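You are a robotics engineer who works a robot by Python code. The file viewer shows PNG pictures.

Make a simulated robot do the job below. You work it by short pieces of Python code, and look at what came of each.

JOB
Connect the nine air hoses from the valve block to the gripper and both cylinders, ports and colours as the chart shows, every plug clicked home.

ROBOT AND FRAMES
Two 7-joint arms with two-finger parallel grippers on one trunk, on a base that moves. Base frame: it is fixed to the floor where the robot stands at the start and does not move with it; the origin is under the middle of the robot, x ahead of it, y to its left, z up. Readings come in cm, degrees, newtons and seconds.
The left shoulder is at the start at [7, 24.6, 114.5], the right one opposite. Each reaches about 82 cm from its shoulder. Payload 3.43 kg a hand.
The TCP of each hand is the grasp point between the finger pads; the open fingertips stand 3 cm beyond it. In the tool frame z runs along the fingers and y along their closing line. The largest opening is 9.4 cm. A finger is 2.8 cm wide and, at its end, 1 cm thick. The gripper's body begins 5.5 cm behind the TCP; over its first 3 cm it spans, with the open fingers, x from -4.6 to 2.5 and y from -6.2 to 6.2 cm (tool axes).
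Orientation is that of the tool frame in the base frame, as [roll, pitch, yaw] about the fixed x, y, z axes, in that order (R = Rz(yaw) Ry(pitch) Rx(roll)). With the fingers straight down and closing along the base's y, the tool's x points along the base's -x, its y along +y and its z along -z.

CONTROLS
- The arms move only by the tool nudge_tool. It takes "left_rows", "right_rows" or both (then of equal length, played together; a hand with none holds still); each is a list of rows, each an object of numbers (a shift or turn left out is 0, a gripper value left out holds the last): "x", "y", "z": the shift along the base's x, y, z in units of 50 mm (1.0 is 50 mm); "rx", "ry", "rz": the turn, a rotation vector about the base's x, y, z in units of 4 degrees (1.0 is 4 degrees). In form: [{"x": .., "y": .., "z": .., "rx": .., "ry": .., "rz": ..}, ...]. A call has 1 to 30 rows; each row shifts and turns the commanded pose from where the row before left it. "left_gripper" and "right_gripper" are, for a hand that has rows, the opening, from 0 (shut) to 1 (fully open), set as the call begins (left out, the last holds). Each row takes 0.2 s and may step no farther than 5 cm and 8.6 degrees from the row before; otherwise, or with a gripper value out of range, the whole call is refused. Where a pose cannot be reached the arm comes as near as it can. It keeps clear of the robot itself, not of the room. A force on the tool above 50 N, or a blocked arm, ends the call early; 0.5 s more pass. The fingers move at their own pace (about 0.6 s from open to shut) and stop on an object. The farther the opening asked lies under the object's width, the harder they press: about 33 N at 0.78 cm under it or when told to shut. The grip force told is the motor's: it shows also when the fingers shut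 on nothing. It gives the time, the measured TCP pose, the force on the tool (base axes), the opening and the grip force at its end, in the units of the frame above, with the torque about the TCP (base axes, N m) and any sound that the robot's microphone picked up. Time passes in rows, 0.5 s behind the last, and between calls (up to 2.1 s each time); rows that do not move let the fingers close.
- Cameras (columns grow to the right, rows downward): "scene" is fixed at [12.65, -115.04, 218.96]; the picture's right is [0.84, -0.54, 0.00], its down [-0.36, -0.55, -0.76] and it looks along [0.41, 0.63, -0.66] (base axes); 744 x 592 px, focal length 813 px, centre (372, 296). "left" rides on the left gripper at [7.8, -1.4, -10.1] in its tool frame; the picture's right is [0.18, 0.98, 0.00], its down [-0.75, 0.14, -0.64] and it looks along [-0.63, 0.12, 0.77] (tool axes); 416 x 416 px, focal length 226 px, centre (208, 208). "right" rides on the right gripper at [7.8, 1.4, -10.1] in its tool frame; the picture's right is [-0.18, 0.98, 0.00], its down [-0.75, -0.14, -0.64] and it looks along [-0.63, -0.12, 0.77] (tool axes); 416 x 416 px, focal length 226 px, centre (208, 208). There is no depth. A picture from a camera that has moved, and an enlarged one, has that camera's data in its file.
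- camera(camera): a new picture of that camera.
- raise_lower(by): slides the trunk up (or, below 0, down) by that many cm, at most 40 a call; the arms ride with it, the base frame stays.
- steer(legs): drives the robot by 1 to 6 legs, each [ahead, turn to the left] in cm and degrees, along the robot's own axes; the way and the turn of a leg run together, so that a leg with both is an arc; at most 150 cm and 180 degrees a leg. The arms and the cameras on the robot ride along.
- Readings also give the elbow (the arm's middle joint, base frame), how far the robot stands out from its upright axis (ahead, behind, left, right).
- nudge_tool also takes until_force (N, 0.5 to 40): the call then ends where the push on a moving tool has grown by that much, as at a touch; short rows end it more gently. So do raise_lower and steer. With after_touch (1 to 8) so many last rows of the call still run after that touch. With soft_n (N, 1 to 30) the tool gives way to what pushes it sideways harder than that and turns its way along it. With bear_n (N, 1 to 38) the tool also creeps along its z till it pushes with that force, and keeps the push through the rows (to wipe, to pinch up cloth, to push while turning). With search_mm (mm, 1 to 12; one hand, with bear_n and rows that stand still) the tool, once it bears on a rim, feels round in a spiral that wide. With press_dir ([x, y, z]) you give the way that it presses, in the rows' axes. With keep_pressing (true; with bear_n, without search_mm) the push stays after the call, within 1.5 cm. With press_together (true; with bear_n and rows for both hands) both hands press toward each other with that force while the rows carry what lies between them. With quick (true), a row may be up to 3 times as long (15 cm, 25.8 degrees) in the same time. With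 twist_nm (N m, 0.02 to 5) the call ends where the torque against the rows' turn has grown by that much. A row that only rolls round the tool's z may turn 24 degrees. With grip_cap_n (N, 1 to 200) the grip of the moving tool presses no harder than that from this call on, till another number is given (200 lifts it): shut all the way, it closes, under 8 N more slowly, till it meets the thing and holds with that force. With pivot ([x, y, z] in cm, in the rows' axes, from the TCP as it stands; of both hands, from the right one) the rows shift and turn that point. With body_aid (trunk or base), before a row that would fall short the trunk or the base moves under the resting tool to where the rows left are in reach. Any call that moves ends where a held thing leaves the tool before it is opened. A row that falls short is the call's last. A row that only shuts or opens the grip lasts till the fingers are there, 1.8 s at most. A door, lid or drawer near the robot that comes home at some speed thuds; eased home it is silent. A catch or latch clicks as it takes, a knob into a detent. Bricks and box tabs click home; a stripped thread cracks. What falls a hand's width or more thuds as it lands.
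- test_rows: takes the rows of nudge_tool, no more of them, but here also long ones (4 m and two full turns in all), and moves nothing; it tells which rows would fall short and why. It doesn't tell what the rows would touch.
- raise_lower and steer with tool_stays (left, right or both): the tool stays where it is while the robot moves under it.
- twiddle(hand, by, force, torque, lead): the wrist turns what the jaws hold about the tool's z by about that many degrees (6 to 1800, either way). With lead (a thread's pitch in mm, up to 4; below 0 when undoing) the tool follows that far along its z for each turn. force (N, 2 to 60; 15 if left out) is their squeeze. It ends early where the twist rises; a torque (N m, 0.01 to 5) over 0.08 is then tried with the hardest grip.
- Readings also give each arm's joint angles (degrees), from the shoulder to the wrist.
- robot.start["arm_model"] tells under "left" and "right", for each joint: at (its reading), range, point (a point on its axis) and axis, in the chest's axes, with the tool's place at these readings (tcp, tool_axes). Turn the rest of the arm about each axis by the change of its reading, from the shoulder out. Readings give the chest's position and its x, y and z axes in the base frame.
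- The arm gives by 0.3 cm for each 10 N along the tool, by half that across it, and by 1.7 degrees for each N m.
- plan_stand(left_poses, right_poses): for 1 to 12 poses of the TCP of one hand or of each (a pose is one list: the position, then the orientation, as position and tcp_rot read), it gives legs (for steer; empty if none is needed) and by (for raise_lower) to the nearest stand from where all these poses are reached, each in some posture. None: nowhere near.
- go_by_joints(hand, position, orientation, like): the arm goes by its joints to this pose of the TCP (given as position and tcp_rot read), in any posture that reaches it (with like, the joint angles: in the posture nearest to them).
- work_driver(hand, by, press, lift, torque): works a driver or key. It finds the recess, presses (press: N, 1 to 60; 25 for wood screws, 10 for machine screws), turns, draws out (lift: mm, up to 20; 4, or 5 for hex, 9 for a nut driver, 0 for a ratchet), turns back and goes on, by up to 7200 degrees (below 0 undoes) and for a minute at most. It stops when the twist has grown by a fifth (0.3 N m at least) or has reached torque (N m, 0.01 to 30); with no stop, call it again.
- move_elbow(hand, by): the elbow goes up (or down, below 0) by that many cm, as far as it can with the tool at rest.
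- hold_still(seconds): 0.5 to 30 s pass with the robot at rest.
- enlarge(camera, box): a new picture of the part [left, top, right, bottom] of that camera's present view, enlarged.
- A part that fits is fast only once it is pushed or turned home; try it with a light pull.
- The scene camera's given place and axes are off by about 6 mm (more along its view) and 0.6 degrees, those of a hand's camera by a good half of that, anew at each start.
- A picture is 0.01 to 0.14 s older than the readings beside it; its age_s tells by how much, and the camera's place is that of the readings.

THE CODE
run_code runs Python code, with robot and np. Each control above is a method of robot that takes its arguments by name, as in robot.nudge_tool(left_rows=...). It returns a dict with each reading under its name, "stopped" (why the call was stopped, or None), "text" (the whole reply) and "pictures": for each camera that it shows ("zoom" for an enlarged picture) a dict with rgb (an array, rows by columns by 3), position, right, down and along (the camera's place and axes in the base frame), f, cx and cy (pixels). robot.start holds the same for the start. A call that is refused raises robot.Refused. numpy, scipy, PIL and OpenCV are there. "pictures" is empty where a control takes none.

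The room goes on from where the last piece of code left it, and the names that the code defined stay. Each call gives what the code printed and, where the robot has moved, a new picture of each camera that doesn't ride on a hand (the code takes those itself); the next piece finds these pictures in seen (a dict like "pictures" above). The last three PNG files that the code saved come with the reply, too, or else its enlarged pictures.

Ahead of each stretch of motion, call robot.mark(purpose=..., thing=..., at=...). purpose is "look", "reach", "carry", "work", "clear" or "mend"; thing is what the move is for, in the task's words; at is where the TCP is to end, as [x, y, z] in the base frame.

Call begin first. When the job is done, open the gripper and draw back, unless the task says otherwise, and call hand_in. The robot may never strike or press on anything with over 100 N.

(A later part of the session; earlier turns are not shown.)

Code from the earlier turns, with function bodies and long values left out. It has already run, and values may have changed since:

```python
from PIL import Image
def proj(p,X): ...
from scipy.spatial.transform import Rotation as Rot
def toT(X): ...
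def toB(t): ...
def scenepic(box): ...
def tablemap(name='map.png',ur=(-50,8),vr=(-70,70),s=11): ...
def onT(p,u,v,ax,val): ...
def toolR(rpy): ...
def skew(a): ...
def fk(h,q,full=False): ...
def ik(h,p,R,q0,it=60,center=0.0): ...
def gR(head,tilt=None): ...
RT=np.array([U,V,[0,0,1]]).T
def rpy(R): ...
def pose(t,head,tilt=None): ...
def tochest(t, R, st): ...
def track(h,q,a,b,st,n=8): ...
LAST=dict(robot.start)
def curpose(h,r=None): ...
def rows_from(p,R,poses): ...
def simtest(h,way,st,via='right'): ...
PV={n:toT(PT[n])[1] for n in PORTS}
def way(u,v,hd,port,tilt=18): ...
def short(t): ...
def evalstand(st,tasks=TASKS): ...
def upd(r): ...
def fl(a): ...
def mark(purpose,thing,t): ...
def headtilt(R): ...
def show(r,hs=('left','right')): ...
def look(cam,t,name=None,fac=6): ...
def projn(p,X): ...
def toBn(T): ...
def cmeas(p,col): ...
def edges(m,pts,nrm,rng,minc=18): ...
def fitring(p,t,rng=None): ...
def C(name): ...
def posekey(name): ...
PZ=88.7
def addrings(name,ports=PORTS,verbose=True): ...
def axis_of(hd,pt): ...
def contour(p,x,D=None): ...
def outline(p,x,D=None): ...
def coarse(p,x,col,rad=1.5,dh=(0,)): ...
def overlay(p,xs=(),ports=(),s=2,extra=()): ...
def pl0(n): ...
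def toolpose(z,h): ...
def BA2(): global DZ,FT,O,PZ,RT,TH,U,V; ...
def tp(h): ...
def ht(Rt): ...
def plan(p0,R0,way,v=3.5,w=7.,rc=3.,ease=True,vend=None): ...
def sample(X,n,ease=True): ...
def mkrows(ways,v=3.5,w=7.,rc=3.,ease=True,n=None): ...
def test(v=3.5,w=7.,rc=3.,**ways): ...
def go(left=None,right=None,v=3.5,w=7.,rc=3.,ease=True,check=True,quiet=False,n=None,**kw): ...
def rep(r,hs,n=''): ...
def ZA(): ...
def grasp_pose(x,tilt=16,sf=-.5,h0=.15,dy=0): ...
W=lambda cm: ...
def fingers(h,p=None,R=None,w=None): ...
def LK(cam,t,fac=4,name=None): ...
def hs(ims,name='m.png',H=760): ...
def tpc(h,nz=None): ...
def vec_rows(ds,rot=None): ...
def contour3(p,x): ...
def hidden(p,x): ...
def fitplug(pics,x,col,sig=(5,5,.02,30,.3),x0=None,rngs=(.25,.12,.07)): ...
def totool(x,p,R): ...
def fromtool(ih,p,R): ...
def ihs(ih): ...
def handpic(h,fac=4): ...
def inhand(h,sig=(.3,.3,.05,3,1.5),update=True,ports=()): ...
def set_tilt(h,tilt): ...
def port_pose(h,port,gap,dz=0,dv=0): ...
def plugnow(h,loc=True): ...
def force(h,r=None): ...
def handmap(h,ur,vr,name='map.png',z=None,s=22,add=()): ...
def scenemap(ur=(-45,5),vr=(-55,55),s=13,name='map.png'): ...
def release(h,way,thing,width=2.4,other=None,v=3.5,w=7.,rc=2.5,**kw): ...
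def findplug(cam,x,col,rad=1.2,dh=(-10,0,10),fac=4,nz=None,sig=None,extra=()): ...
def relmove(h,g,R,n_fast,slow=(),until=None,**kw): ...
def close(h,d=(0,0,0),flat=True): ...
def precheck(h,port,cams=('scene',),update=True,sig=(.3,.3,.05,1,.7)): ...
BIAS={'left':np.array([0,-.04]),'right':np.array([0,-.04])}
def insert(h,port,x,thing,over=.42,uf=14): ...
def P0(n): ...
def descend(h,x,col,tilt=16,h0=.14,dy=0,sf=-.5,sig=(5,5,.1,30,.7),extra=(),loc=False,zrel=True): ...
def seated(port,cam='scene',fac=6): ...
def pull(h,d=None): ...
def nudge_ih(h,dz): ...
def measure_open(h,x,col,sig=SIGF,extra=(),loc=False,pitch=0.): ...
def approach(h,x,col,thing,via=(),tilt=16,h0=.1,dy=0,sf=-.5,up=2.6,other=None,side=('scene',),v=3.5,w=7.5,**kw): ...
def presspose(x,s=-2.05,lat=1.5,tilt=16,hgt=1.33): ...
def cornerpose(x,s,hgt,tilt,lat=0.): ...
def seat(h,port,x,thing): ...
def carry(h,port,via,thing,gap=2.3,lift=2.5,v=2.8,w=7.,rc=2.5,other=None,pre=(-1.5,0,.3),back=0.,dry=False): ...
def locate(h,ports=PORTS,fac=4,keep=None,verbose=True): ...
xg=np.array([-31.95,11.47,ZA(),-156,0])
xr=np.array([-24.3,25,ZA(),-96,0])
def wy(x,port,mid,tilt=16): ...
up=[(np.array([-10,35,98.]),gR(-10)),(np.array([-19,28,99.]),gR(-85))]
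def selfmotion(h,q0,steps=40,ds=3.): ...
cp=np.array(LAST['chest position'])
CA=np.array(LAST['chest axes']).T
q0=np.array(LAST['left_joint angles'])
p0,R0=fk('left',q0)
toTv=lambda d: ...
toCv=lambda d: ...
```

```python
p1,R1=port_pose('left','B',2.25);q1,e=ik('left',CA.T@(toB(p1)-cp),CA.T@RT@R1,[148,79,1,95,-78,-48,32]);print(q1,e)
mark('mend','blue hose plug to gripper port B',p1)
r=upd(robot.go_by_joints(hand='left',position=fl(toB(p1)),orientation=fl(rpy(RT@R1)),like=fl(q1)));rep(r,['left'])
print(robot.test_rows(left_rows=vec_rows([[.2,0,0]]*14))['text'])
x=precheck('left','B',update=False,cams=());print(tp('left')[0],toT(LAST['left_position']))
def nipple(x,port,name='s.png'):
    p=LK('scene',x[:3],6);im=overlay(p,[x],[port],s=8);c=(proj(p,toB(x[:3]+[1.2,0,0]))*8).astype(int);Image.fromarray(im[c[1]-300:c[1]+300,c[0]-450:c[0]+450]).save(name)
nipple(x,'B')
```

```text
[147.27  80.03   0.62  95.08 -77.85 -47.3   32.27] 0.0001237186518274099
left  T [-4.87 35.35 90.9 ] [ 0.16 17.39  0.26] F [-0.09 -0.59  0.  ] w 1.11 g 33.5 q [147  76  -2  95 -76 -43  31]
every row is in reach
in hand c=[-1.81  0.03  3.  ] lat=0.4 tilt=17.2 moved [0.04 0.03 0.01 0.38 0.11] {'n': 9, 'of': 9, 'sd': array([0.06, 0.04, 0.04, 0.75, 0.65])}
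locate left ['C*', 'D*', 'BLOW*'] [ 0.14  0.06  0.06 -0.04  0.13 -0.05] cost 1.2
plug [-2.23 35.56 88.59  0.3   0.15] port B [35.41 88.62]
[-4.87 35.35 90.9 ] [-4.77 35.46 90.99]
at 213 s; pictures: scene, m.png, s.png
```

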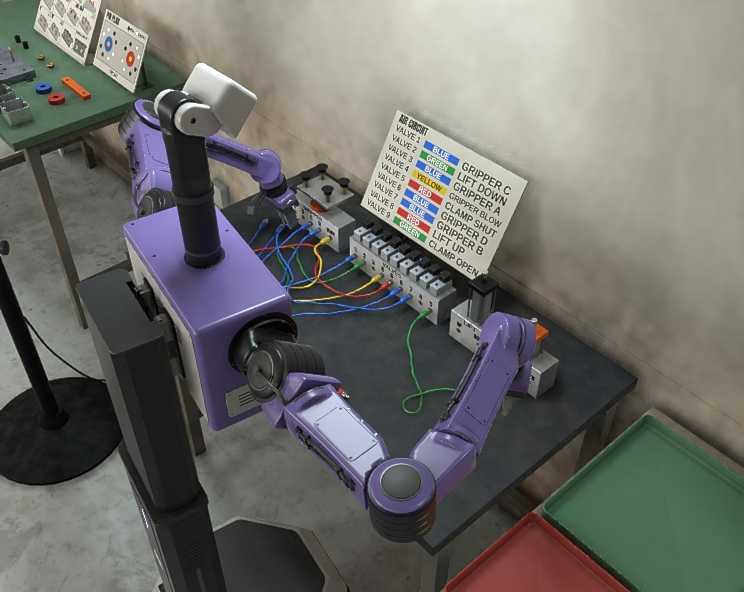

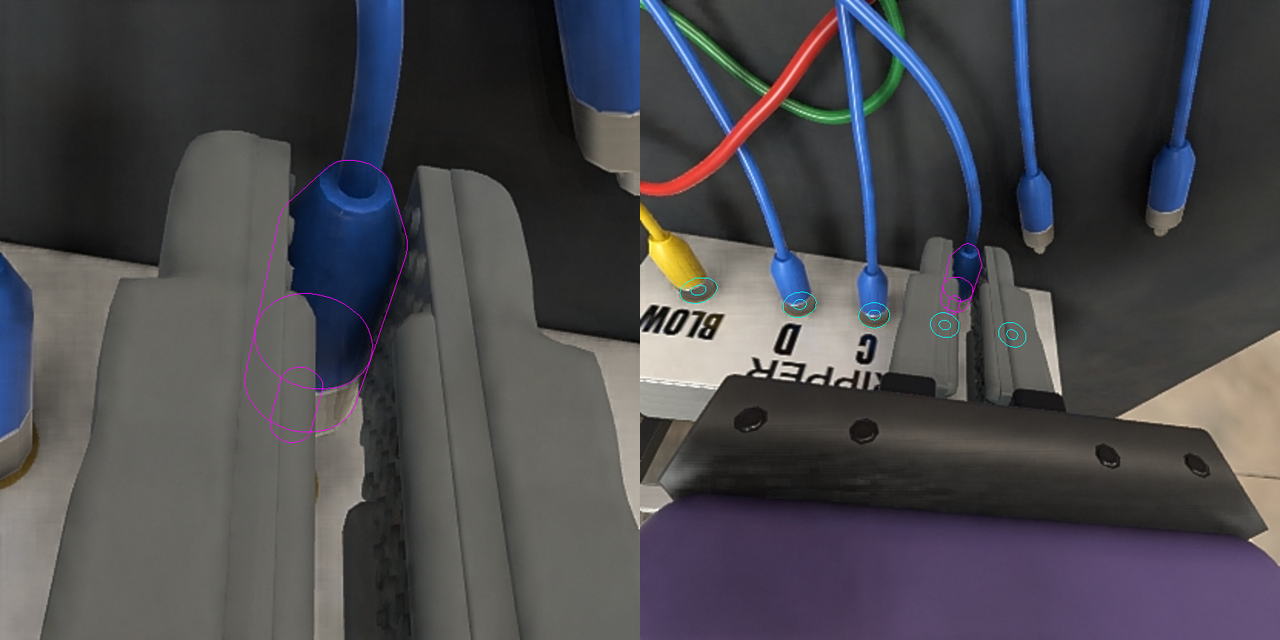

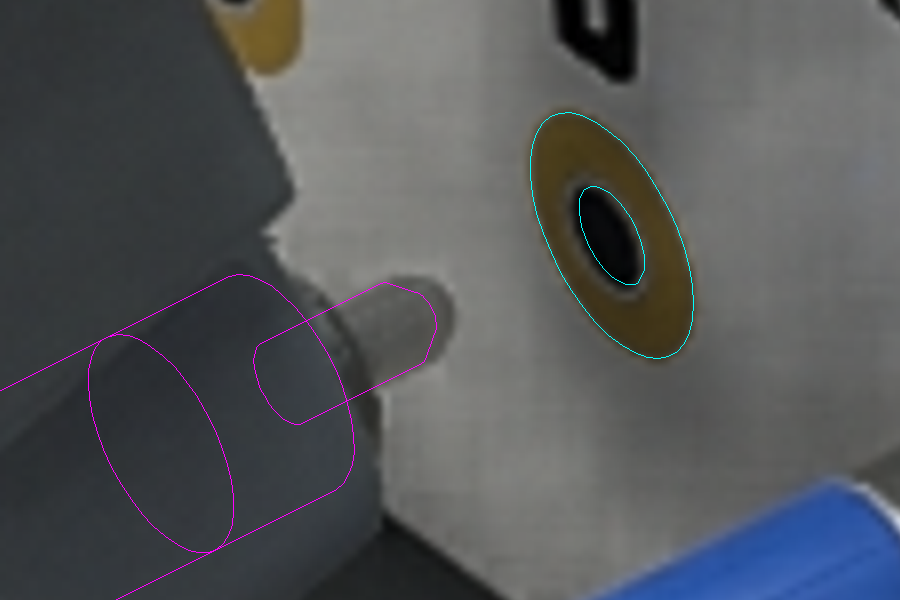

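```python
def insert(h,port,x,thing,over=.42,uf=14):
    tip=x[:3]+axis_of(*x[3:])*.5
    e=np.array([0,PV[port]+BIAS[h][0]-tip[1],PZ+BIAS[h][1]-tip[2]]);d1=max(0,-1.25-x[0]);rest=over-(x[0]+d1);n=int(np.ceil(rest/.17))
    rows={h+'_rows':vec_rows([e/2+[d1/3,0,0]]*2+[[d1/3,0,0]]+[[rest/n,0,0]]*n)};t=robot.test_rows(**rows)['text']
    if 'fall short' in t: raise RuntimeError(t)
    mark('work',thing,port_pose(h,port,0)[0]);r=upd(robot.nudge_tool(**rows,until_force=uf))
    y=plugnow(h);F=force(h);print('insert',port,'heard',r.get('heard'),'F',F,'plug',y,'err',np.array([y[1]-PV[port],y[2]-PZ]),r['stopped'],[k for k in r if 'reach' in k])
    return r,y,F
x[1]-=.03;x[2]+=.02
ok=seat('left','B',x,'blue hose plug into gripper port B');print(LAST['left_joint angles'])
print('G1',test(left=up+[(np.array([-25,17,97.]),gR(-140))]+wy(xg,'DOWN',[(-24,-5,98,-100),(-16,-24,97,-35)],18),v=6,w=14))
print('R1',test(left=up+wy(xr,'SHUT',[(-22,0,100,-80),(-16,-30,97,-35)],20),v=6,w=14));hs([inhand('left',update=False)],H=400)
```

```text
insert B heard snap F [-13.75   0.72   4.3 ] plug [-0.15 35.45 88.57  0.31 -0.56] err [ 0.04 -0.05] None []
pull: F [4.7  3.42 0.71] plug [-0.13 35.43 88.55  0.12  0.33] heard None None
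HOLDS {'C': 'blue', '1': 'blue', 'BLOW': 'yellow', '4': 'yellow', '2': 'green', 'D': 'blue', '5': 'red', '6': 'blue', '7': 'blue', 'OPEN': 'green', '9': 'green', 'B': 'blue'}
[137.2, 72.2, 5.7, 91.2, -70.9, -40.9, 28.6]
G1 (28, 'every row is in reach')
R1 (25, 'left hand would fall short: row 24, 25 (row 24: joint 2 at its end (1 is at the shoulder); short by 3.3 cm and 5.0 degrees; no clear posture reaches the last pose from here; it does with the base 10.0 cm ahead and 0.0 to the left and the trunk moved by -15.0; it does with the tool turned by [-17.0, -24.0, -7.0] degrees about the base axes; with body_aid the robot looks for a place from which the rows are in reach)')
in hand c=[-1.81  0.05  3.01] lat=0.8 tilt=17.2 moved [0.05 0.05 0.   0.83 0.04] {'n': 9, 'of': 9, 'sd': array([0.08, 0.06, 0.04, 1.18, 1.27])}
at 217 s; pictures: scene, m.png
```

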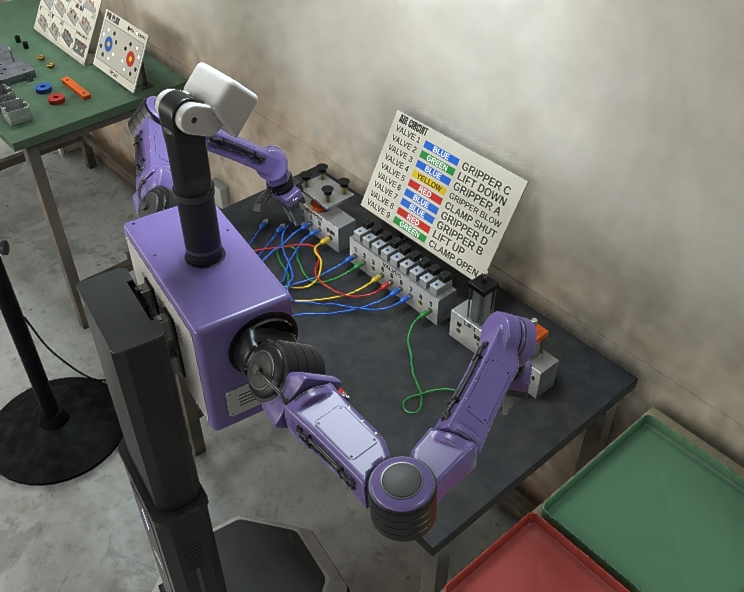

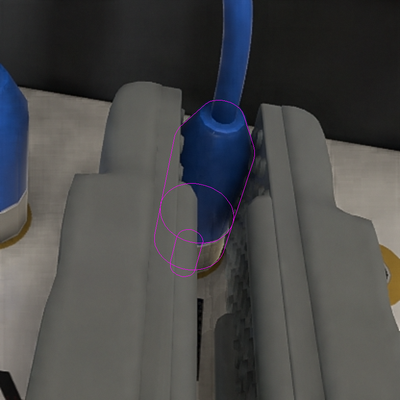

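```python
release('left',[(np.array([-10,28,99.]),gR(-12)),(np.array([-14,17,100.]),gR(-70)),(np.array([-21,13,98.]),gR(-135))],'blue hose plug in gripper port B',width=2.3,w=8.2)
handmap('left',(-45,-8),(-15,35),s=24)
xg,p=findplug('left',xg,'green',dh=(-10,0,10))
print(test(left=wy(xg,'DOWN',[(-24,-5,98,-100),(-16,-24,97,-35)],17),v=5,w=10))
```

```text
left 23 T [-21.03  13.02  97.96] [-134.99   17.45    0.07] F [-0.18 -0.48 -0.3 ] w 2.31 g 0.0 q [157  62  -1 129 -46 -62 -79]
   stopped: None {"left joints allow a turn about the tool's z of": [110.0, -340.0]}
left plug [ -31.83   11.48   85.92 -159.93    0.49] 56 / 56
(23, 'every row is in reach')
at 222 s; pictures: scene, map.png
```

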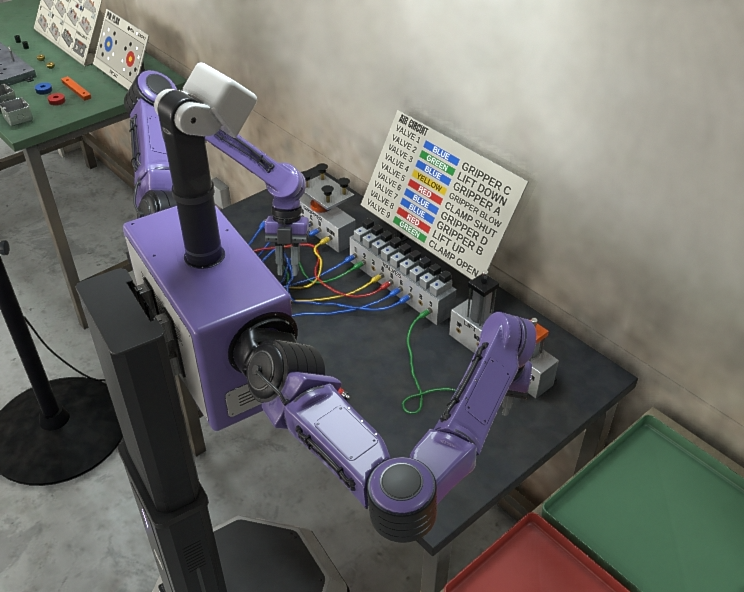

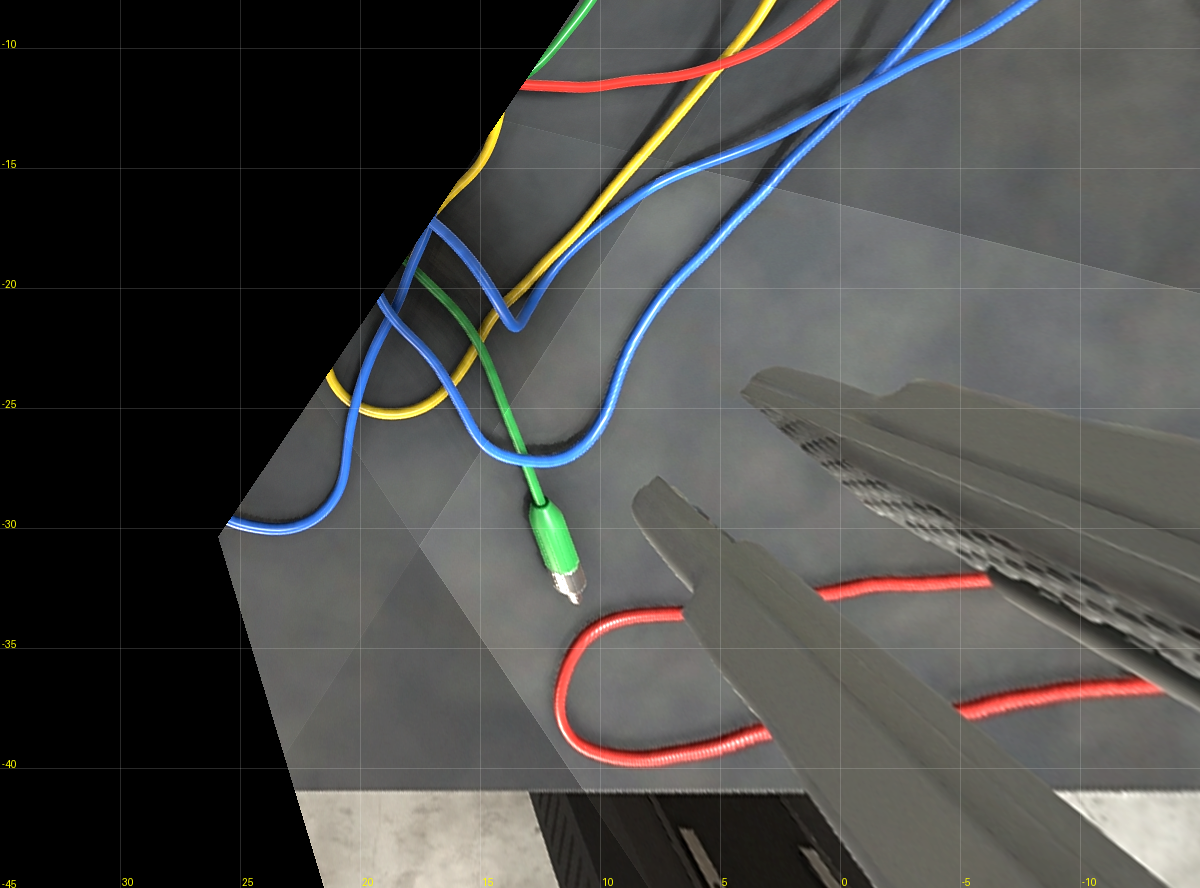

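```python
x=approach('left',xg,'green','green hose plug',tilt=17,h0=.07,side=(),up=2.4)
```

```text
left 6 T [-29.42  12.36  90.52] [-160.09   17.53   -0.03] F [-0.37 -0.45  0.  ] w 2.31 g 0.2 q [139  63   2 137 -70 -56 -87]
   stopped: None {"left joints allow a turn about the tool's z of": [90.0, -360.0]}
left plug [ -31.84   11.43   85.83 -160.07    0.6 ] 56 / 56
left  T [-29.39  12.3   88.29] [-160.2    16.58   -0.07] F [-0.35  0.36 -0.1 ] w 2.31 g 0.1 q [130  62   6 135 -76 -52 -85]
   stopped: None {"left joints allow a turn about the tool's z of": [90.0, -360.0]}
left plug [ -31.87   11.43   85.91 -160.41    0.03] 45 / 45
open c=[-1.84 -0.02  3.03] lat=-0.2 tilt=16.6 z cam/read 88.29 88.32
at 225 s; pictures: scene, m.png
```

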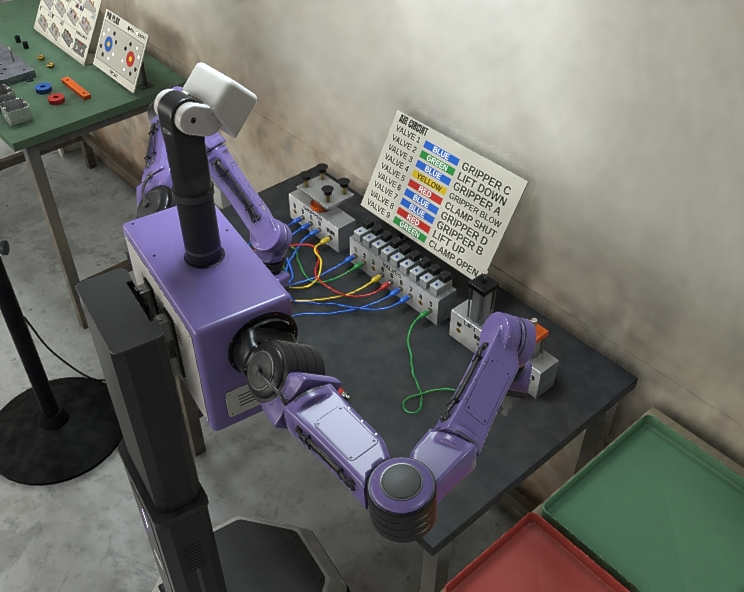

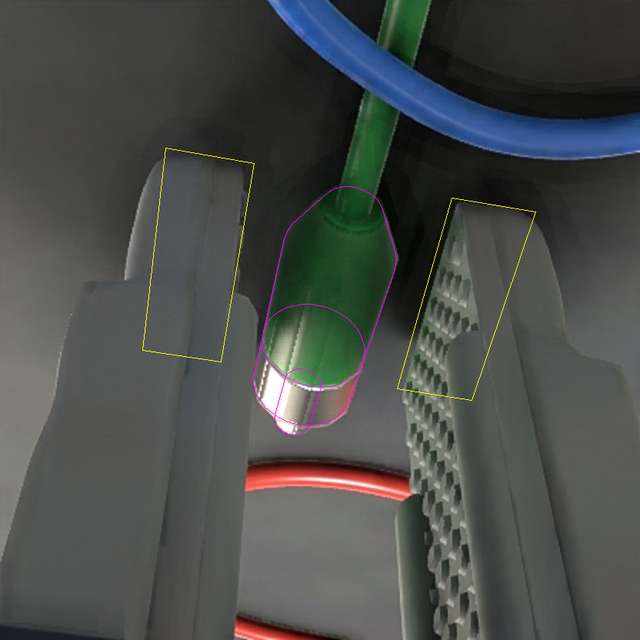

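```python
a=close('left',[0,0,0],flat=True)
p0,R0=tp('left');mark('carry','green hose plug to lift port DOWN',port_pose('left','DOWN',2.3)[0])
go(left=[(p0+[-.5,-.5,1.8],R0),(np.array([-29.5,4,91.]),gR(-125,16.6)),(np.array([-24,-13,92.5]),gR(-75,16.6))],v=2.2,w=6)
print(robot.camera(camera='scene')['text']);scenemap((-35,5),(-50,50),15)
```

```text
closed w 1.21 g 33.2 F [-0.33 -0.15 -0.8 ] None expect c=[-1.84  0.    3.04] lat=0.0 tilt=16.6
in hand c=[-1.88 -0.01  3.03] lat=-0.2 tilt=16.0 moved [-0.04 -0.    0.02 -0.23  0.58] {'n': 8, 'of': 8, 'sd': array([0.08, 0.05, 0.04, 0.95, 1.28])}
left 17 T [-24.2  -12.96  92.43] [-75.06  16.54  -0.03] F [-0.61 -0.01 -0.2 ] w 1.21 g 33.6 q [111  23  46 127 -98 -44  54]
   stopped: None {"left joints allow a turn about the tool's z of": [300.0, -120.0]}
taken
at 230 s; pictures: scene, map.png
```

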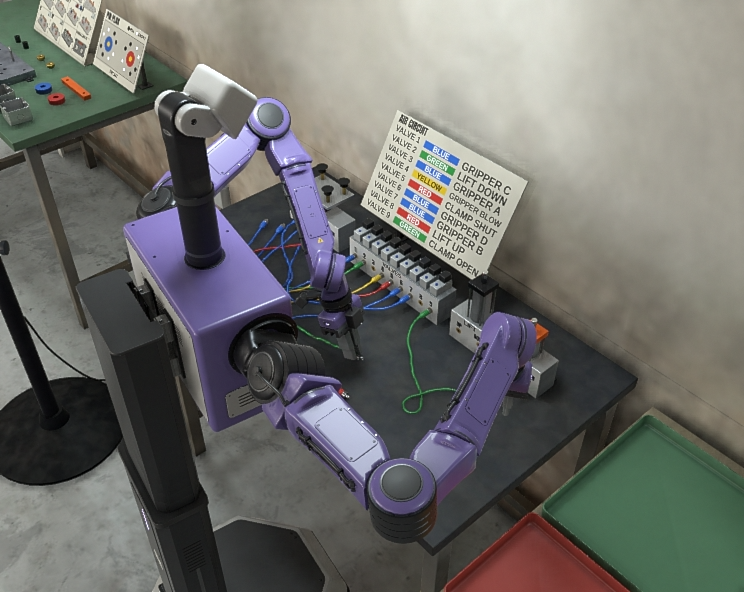

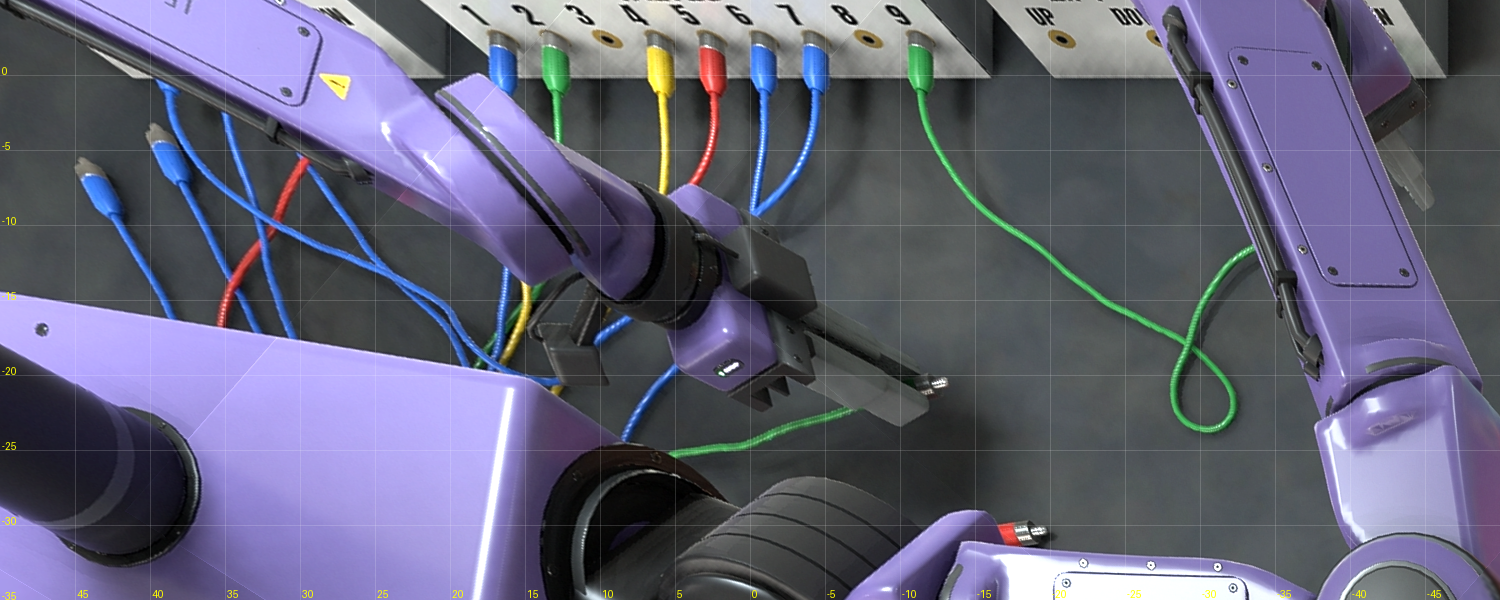

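```python
import inspect
print(tp('left'),tp('right'))
```

```text
(array([-24.2 , -12.96,  92.43]), array([[-0.25,  0.97,  0.07],
       [ 0.93,  0.26, -0.28],
       [-0.28, -0.  , -0.96]])) (array([-23.02, -53.13, 107.97]), array([[-0.8 , -0.57,  0.16],
       [-0.56,  0.82,  0.11],
       [-0.2 ,  0.  , -0.98]]))
at 230 s; pictures: none, as the robot has not moved
```

```python
from PIL import Image
m=scenemap((-45,8),(-55,55),14,'map.png')
p=robot.camera(camera='scene')['pictures']['scene']
z=robot.enlarge(camera='scene',box=[170,160,590,490])['pictures']['zoom']['rgb']
Image.fromarray(z).save('sc.png')
f=robot.camera(camera='left')['pictures']['left']['rgb']
Image.fromarray(f).resize((832,832),Image.LANCZOS).save('lf.png')
print(z.shape, LAST['left_joints'] if 'left_joints' in LAST else list(LAST.keys()))
```

```text
(592, 744, 3) ['stopped', 'text', 'clock', 'left_position', 'left_tcp_rot', 'left_ft_force', 'left_moment', 'left_gripper_width', 'left_grasp_force', 'left_joint angles', 'left_elbow', 'right_position', 'right_tcp_rot', 'right_ft_force', 'right_moment', 'right_gripper_width', 'right_grasp_force', 'right_joint angles', 'right_elbow', 'trunk travel left (down, up)', 'robot x, y, heading', 'stands out', 'chest position', 'chest axes', 'pictures', 'arm_model', "left joints allow a turn about the tool's z of", 'stopped in row 16 (left hand)', 'left_mean force', 'right_mean force', 'heard', 'stopped in row 13 (left hand)', "right joints allow a turn about the tool's z of", 'stopped in row 8 (right hand)', 'stopped in row 7 (right hand)', 'left hand out of reach, approached as far as the arm can']
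at 230 s; pictures: map.png, sc.png, lf.png
```

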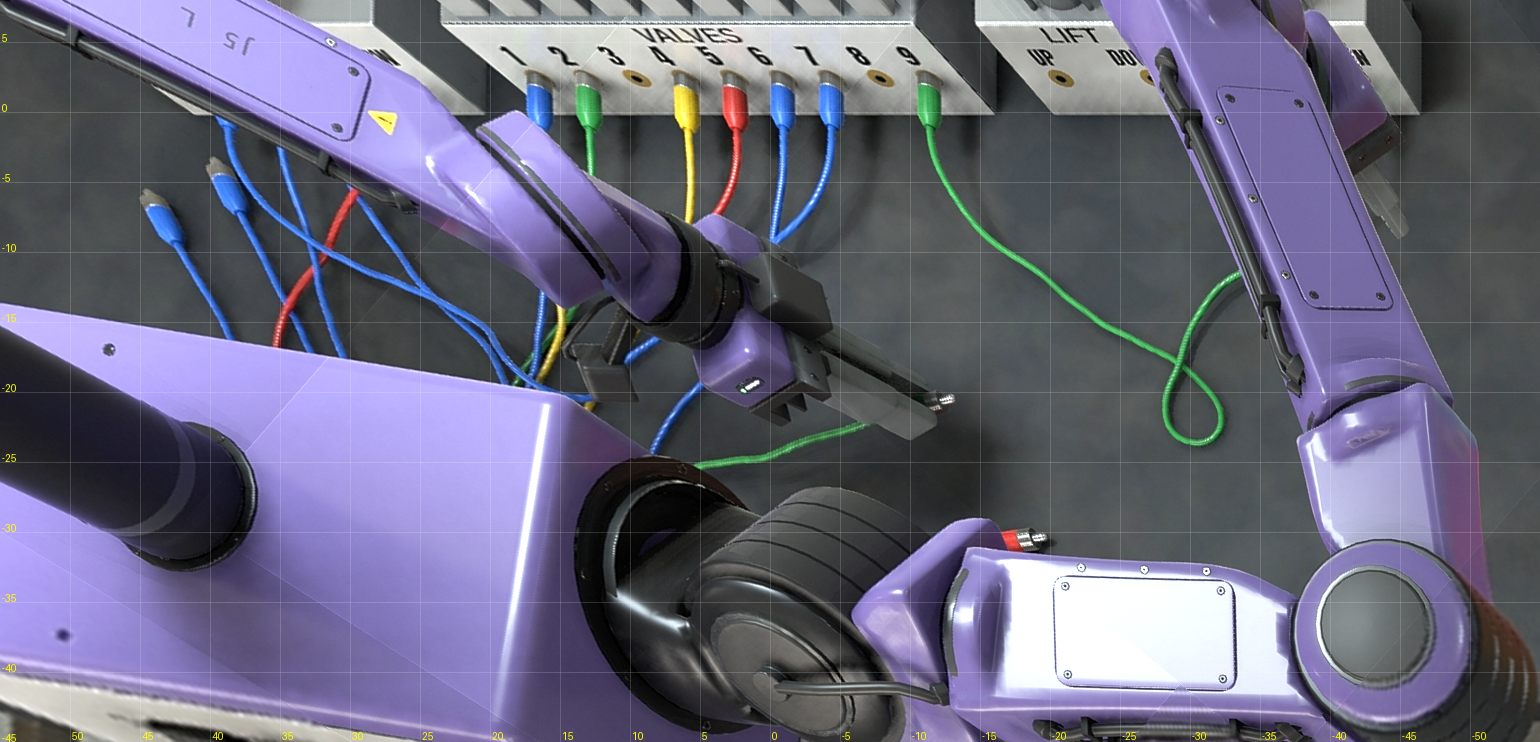

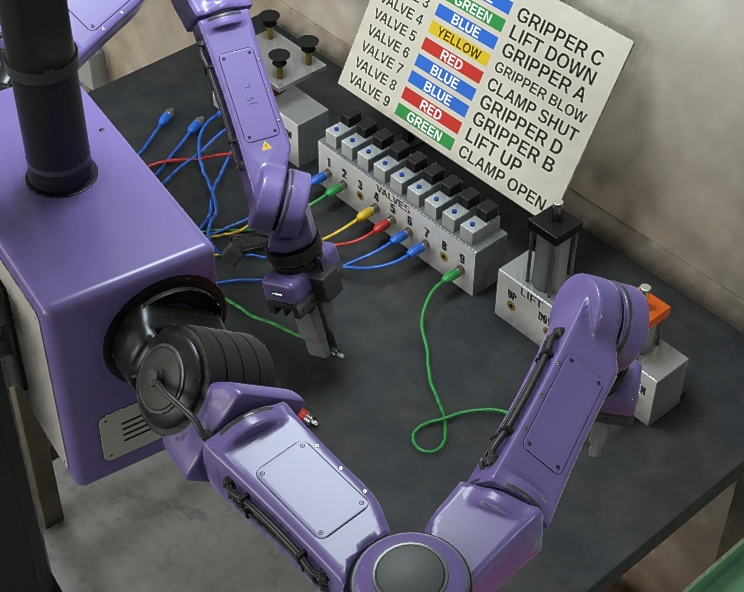

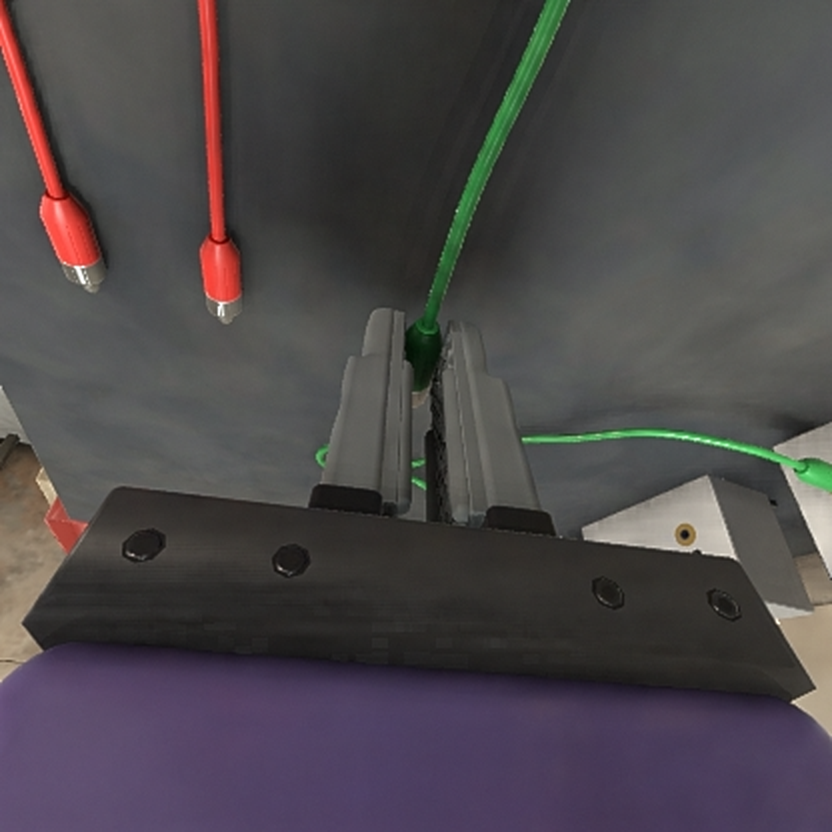

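```python
f=robot.camera(camera='right')['pictures']['right']['rgb']
Image.fromarray(f).resize((832,832),Image.LANCZOS).save('rf.png')
z=robot.enlarge(camera='scene',box=[255,235,375,345])['pictures']['zoom']['rgb']
Image.fromarray(z).resize((1116,int(1116*z.shape[0]/z.shape[1])),Image.LANCZOS).save('sc.png')
```

```text
at 230 s; pictures: rf.png, sc.png
```

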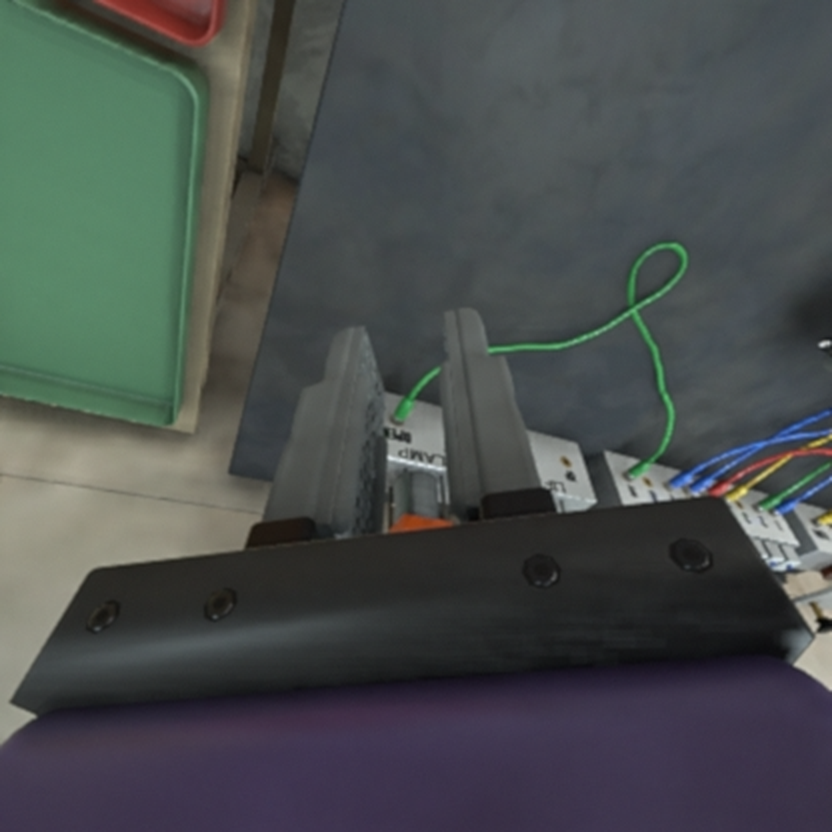

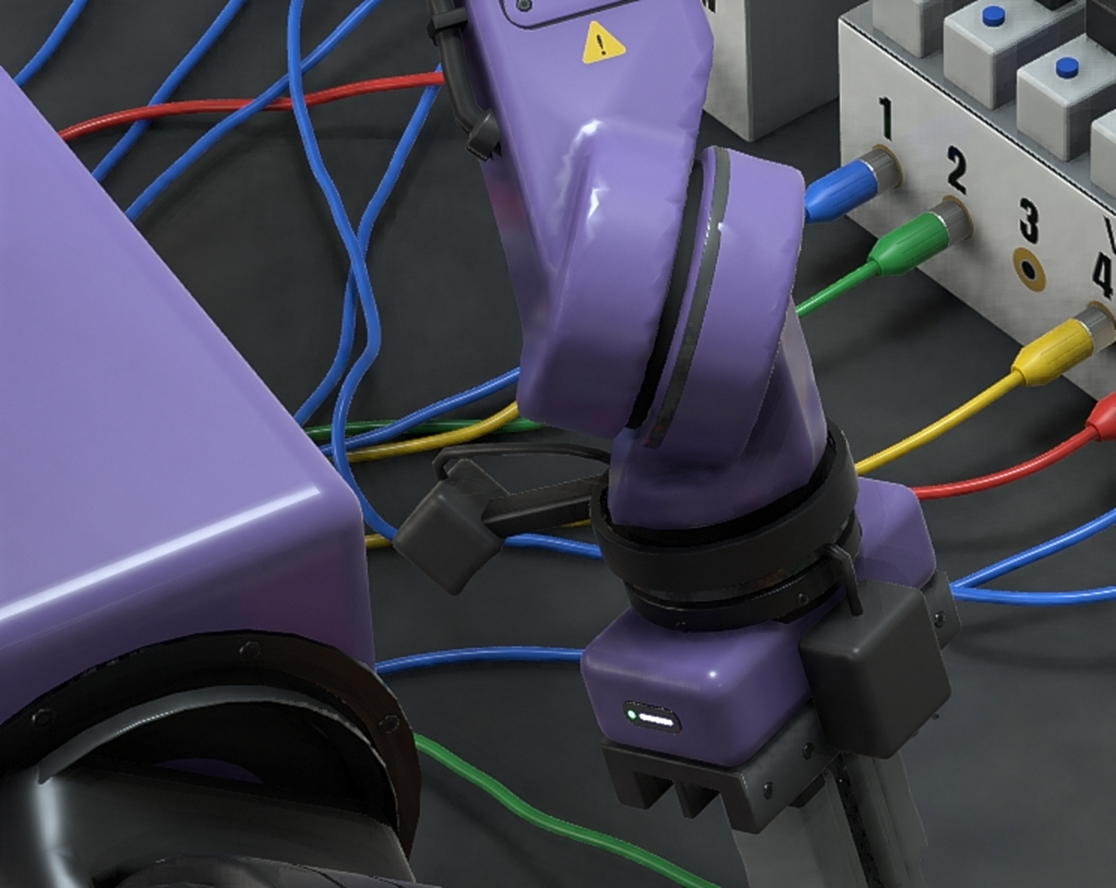

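```python
p1,R1=port_pose('left','DOWN',2.3);tl=ht(R1)[1];print(p1,tl)
way=[(np.array([-19.5,-20,94.]),gR(-52,tl)),(np.array([-13.,-26,94.]),gR(-22,tl))]
print(test(left=way+[(p1+[-1.3,0,1.2],R1),(p1,R1)],v=2.5))
mark('carry','green hose to LIFT DOWN',p1)
r=go(left=way,v=2.0,w=6,until_force=3.5)
print(force('left'))
z=robot.enlarge(camera='scene',box=[200,200,500,440])['pictures']['zoom']['rgb']
Image.fromarray(z).resize((1116,int(1116*z.shape[0]/z.shape[1])),Image.LANCZOS).save('sc.png')
f=robot.camera(camera='left')['pictures']['left']['rgb']
Image.fromarray(f).resize((832,832),Image.LANCZOS).save('lf.png')
```

```text
[ -4.93 -29.19  91.01] 16.58217999616943
(14, 'every row is in reach')
left 11 T [-12.92 -26.05  94.12] [-21.8   16.85   0.21] F [-0.71  0.01  0.3 ] w 1.21 g 33.1 q [107  -4  53  88 -73 -58  95]
   stopped: None {"left joints allow a turn about the tool's z of": [270.0, -90.0]}
[-0.71  0.01  0.3 ]
at 238 s; pictures: scene, sc.png, lf.png
```

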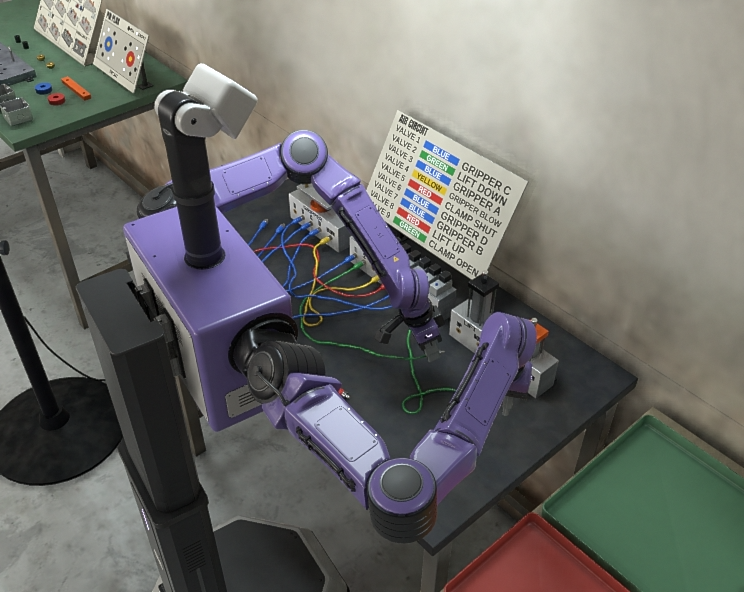

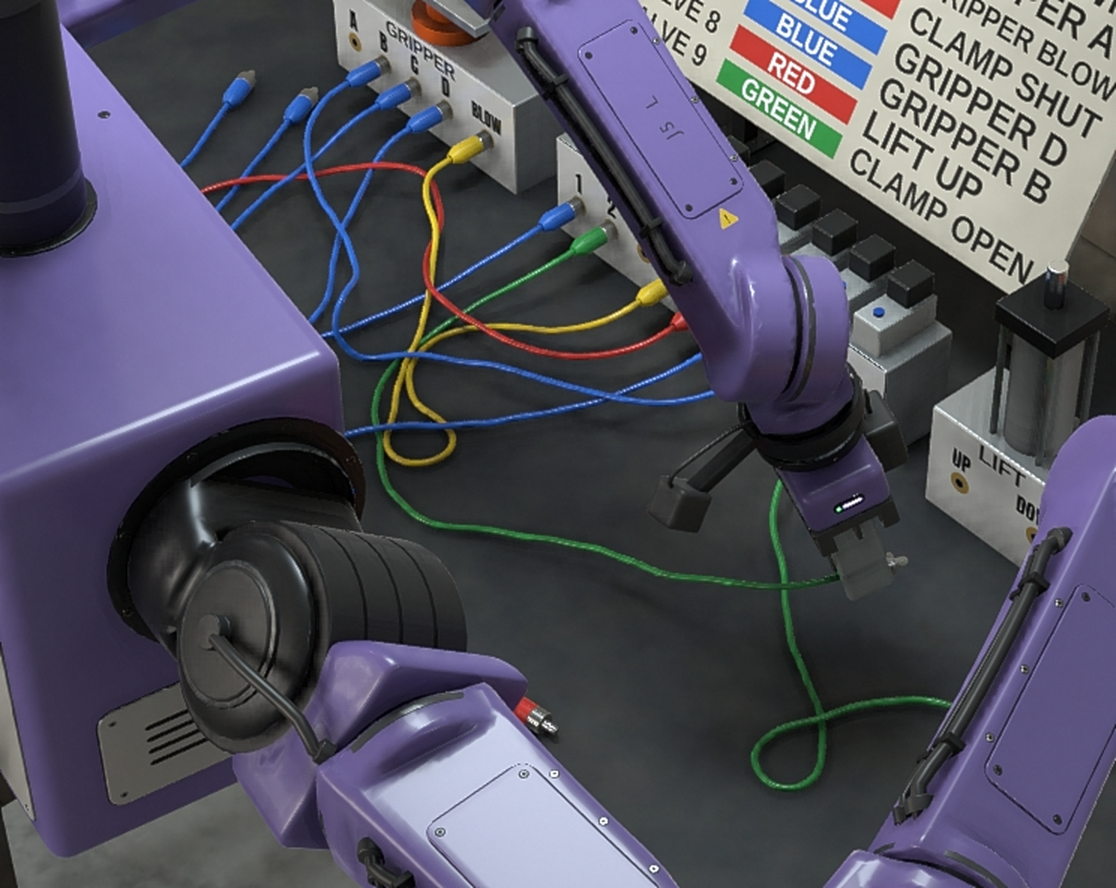

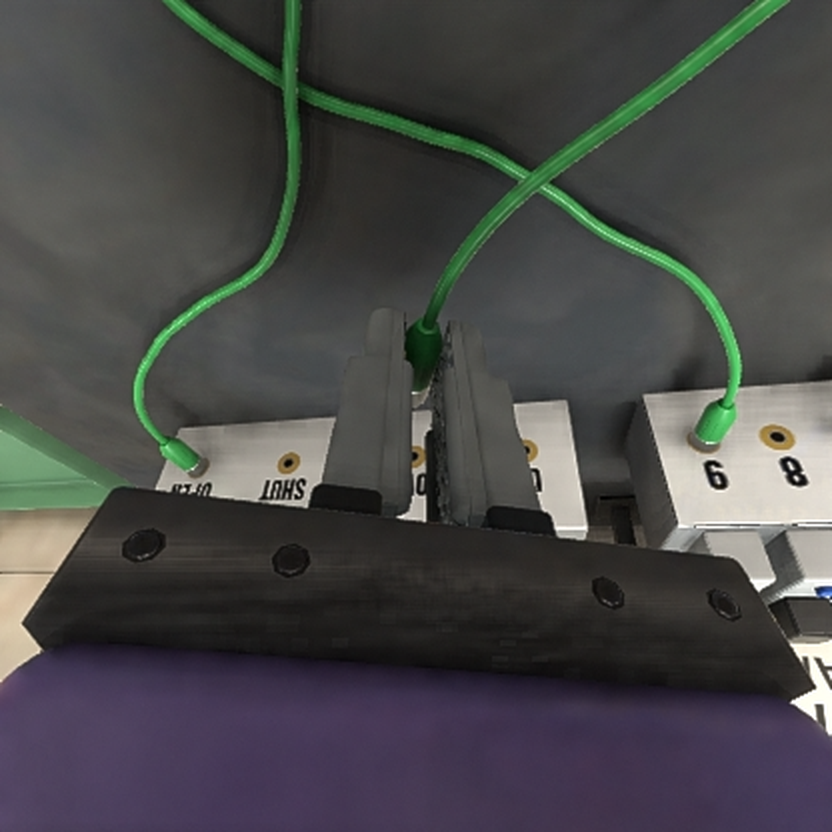

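```python
mark('carry','green hose to LIFT DOWN',p1)
r=go(left=[(p1+[-1.6,0,1.2],R1),(p1,R1)],v=2.0,w=6,until_force=4)
print(force('left'))
x=precheck('left','DOWN',update=False,cams=())
z=robot.enlarge(camera='scene',box=[200,200,500,440])['pictures']['zoom']['rgb']
Image.fromarray(z).resize((1116,int(1116*z.shape[0]/z.shape[1])),Image.LANCZOS).save('sc.png')
```

```text
left 7 T [ -4.97 -29.24  90.99] [-0.18 16.53 -0.17] F [ 1.15  0.23 -0.3 ] w 1.21 g 33.4 q [ 94 -16  50  53 -61 -66  98]
   stopped: None {"left joints allow a turn about the tool's z of": [270.0, -80.0]}
[ 1.15  0.23 -0.3 ]
in hand c=[-1.83 -0.02  3.03] lat=-0.3 tilt=16.7 moved [-0.01 -0.02 -0.   -0.34 -0.08] {'n': 11, 'of': 11, 'sd': array([0.05, 0.04, 0.04, 0.74, 0.65])}
locate left ['UP', 'SHUT'] [ 0.06  0.02  0.12 -0.02  0.06  0.01] cost 0.6
plug [ -2.24 -29.16  88.55  -0.14  -0.04] port DOWN [-29.19  88.62]
at 242 s; pictures: scene, m.png, sc.png
```

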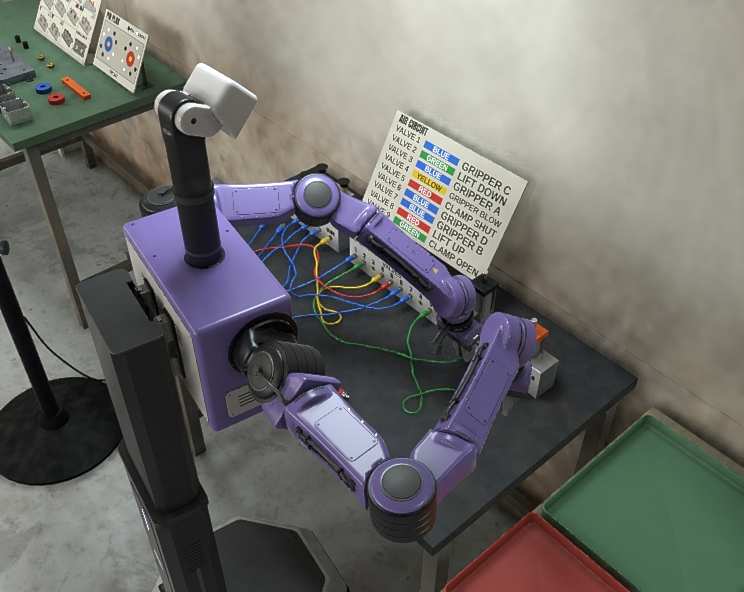

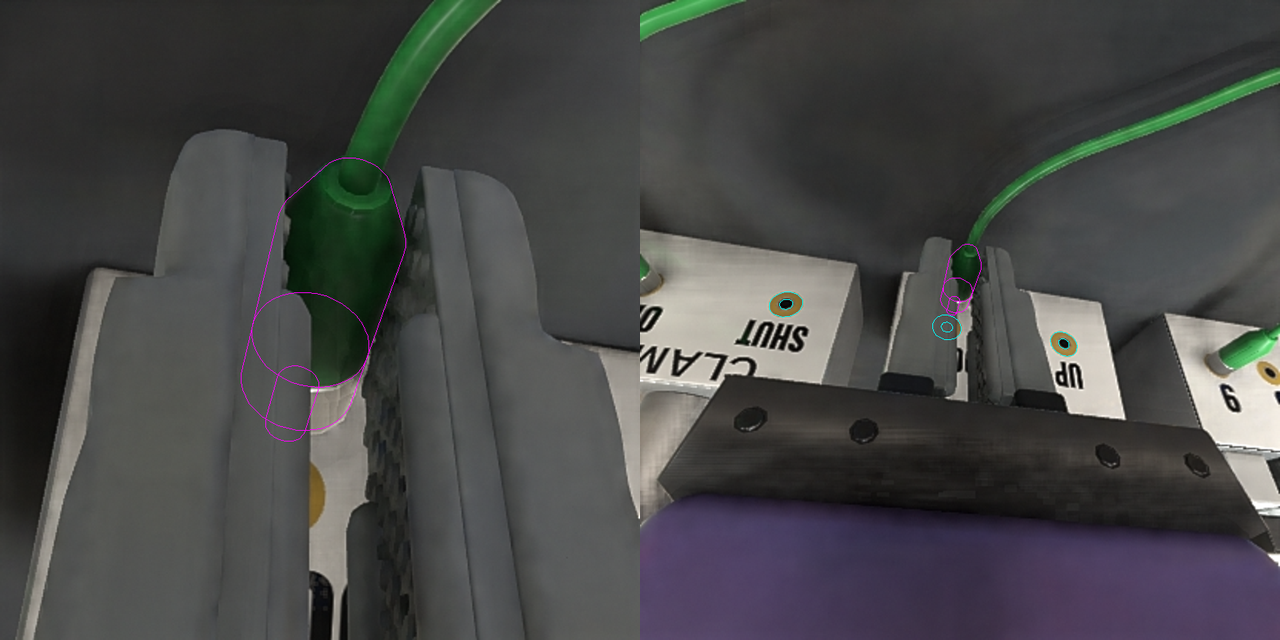

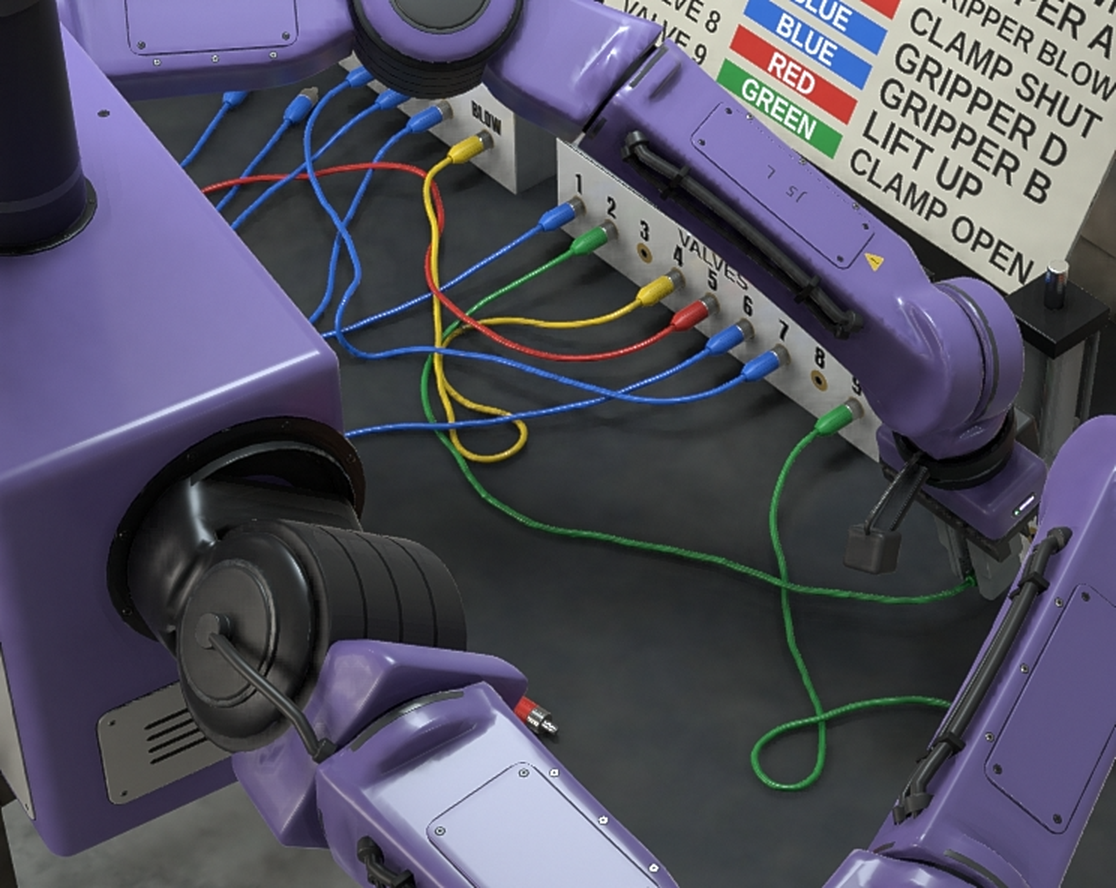

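```python
p0,R0=tp('left');t=test(left=[(p0+[3.3,0,0],R0)],v=1);print(t)
if 'fall short' not in t[1]:
    ok=seat('left','DOWN',x,'green hose into LIFT DOWN')
```

```text
(5, 'every row is in reach')
insert DOWN heard snap F [-9.64 -1.43 -0.2 ] plug [ -0.06 -29.18  88.6   -0.13  -0.56] err [ 0.01 -0.02] None []
pull: F [ 4.87 -2.82 -0.28] plug [ -0.06 -29.18  88.59  -0.28   0.24] heard None None
HOLDS {'C': 'blue', '1': 'blue', 'BLOW': 'yellow', '4': 'yellow', '2': 'green', 'D': 'blue', '5': 'red', '6': 'blue', '7': 'blue', 'OPEN': 'green', '9': 'green', 'B': 'blue', 'DOWN': 'green'}
at 246 s; pictures: scene, 1841_zoom.png, 1843_zoom.png, 1845_zoom.png
```

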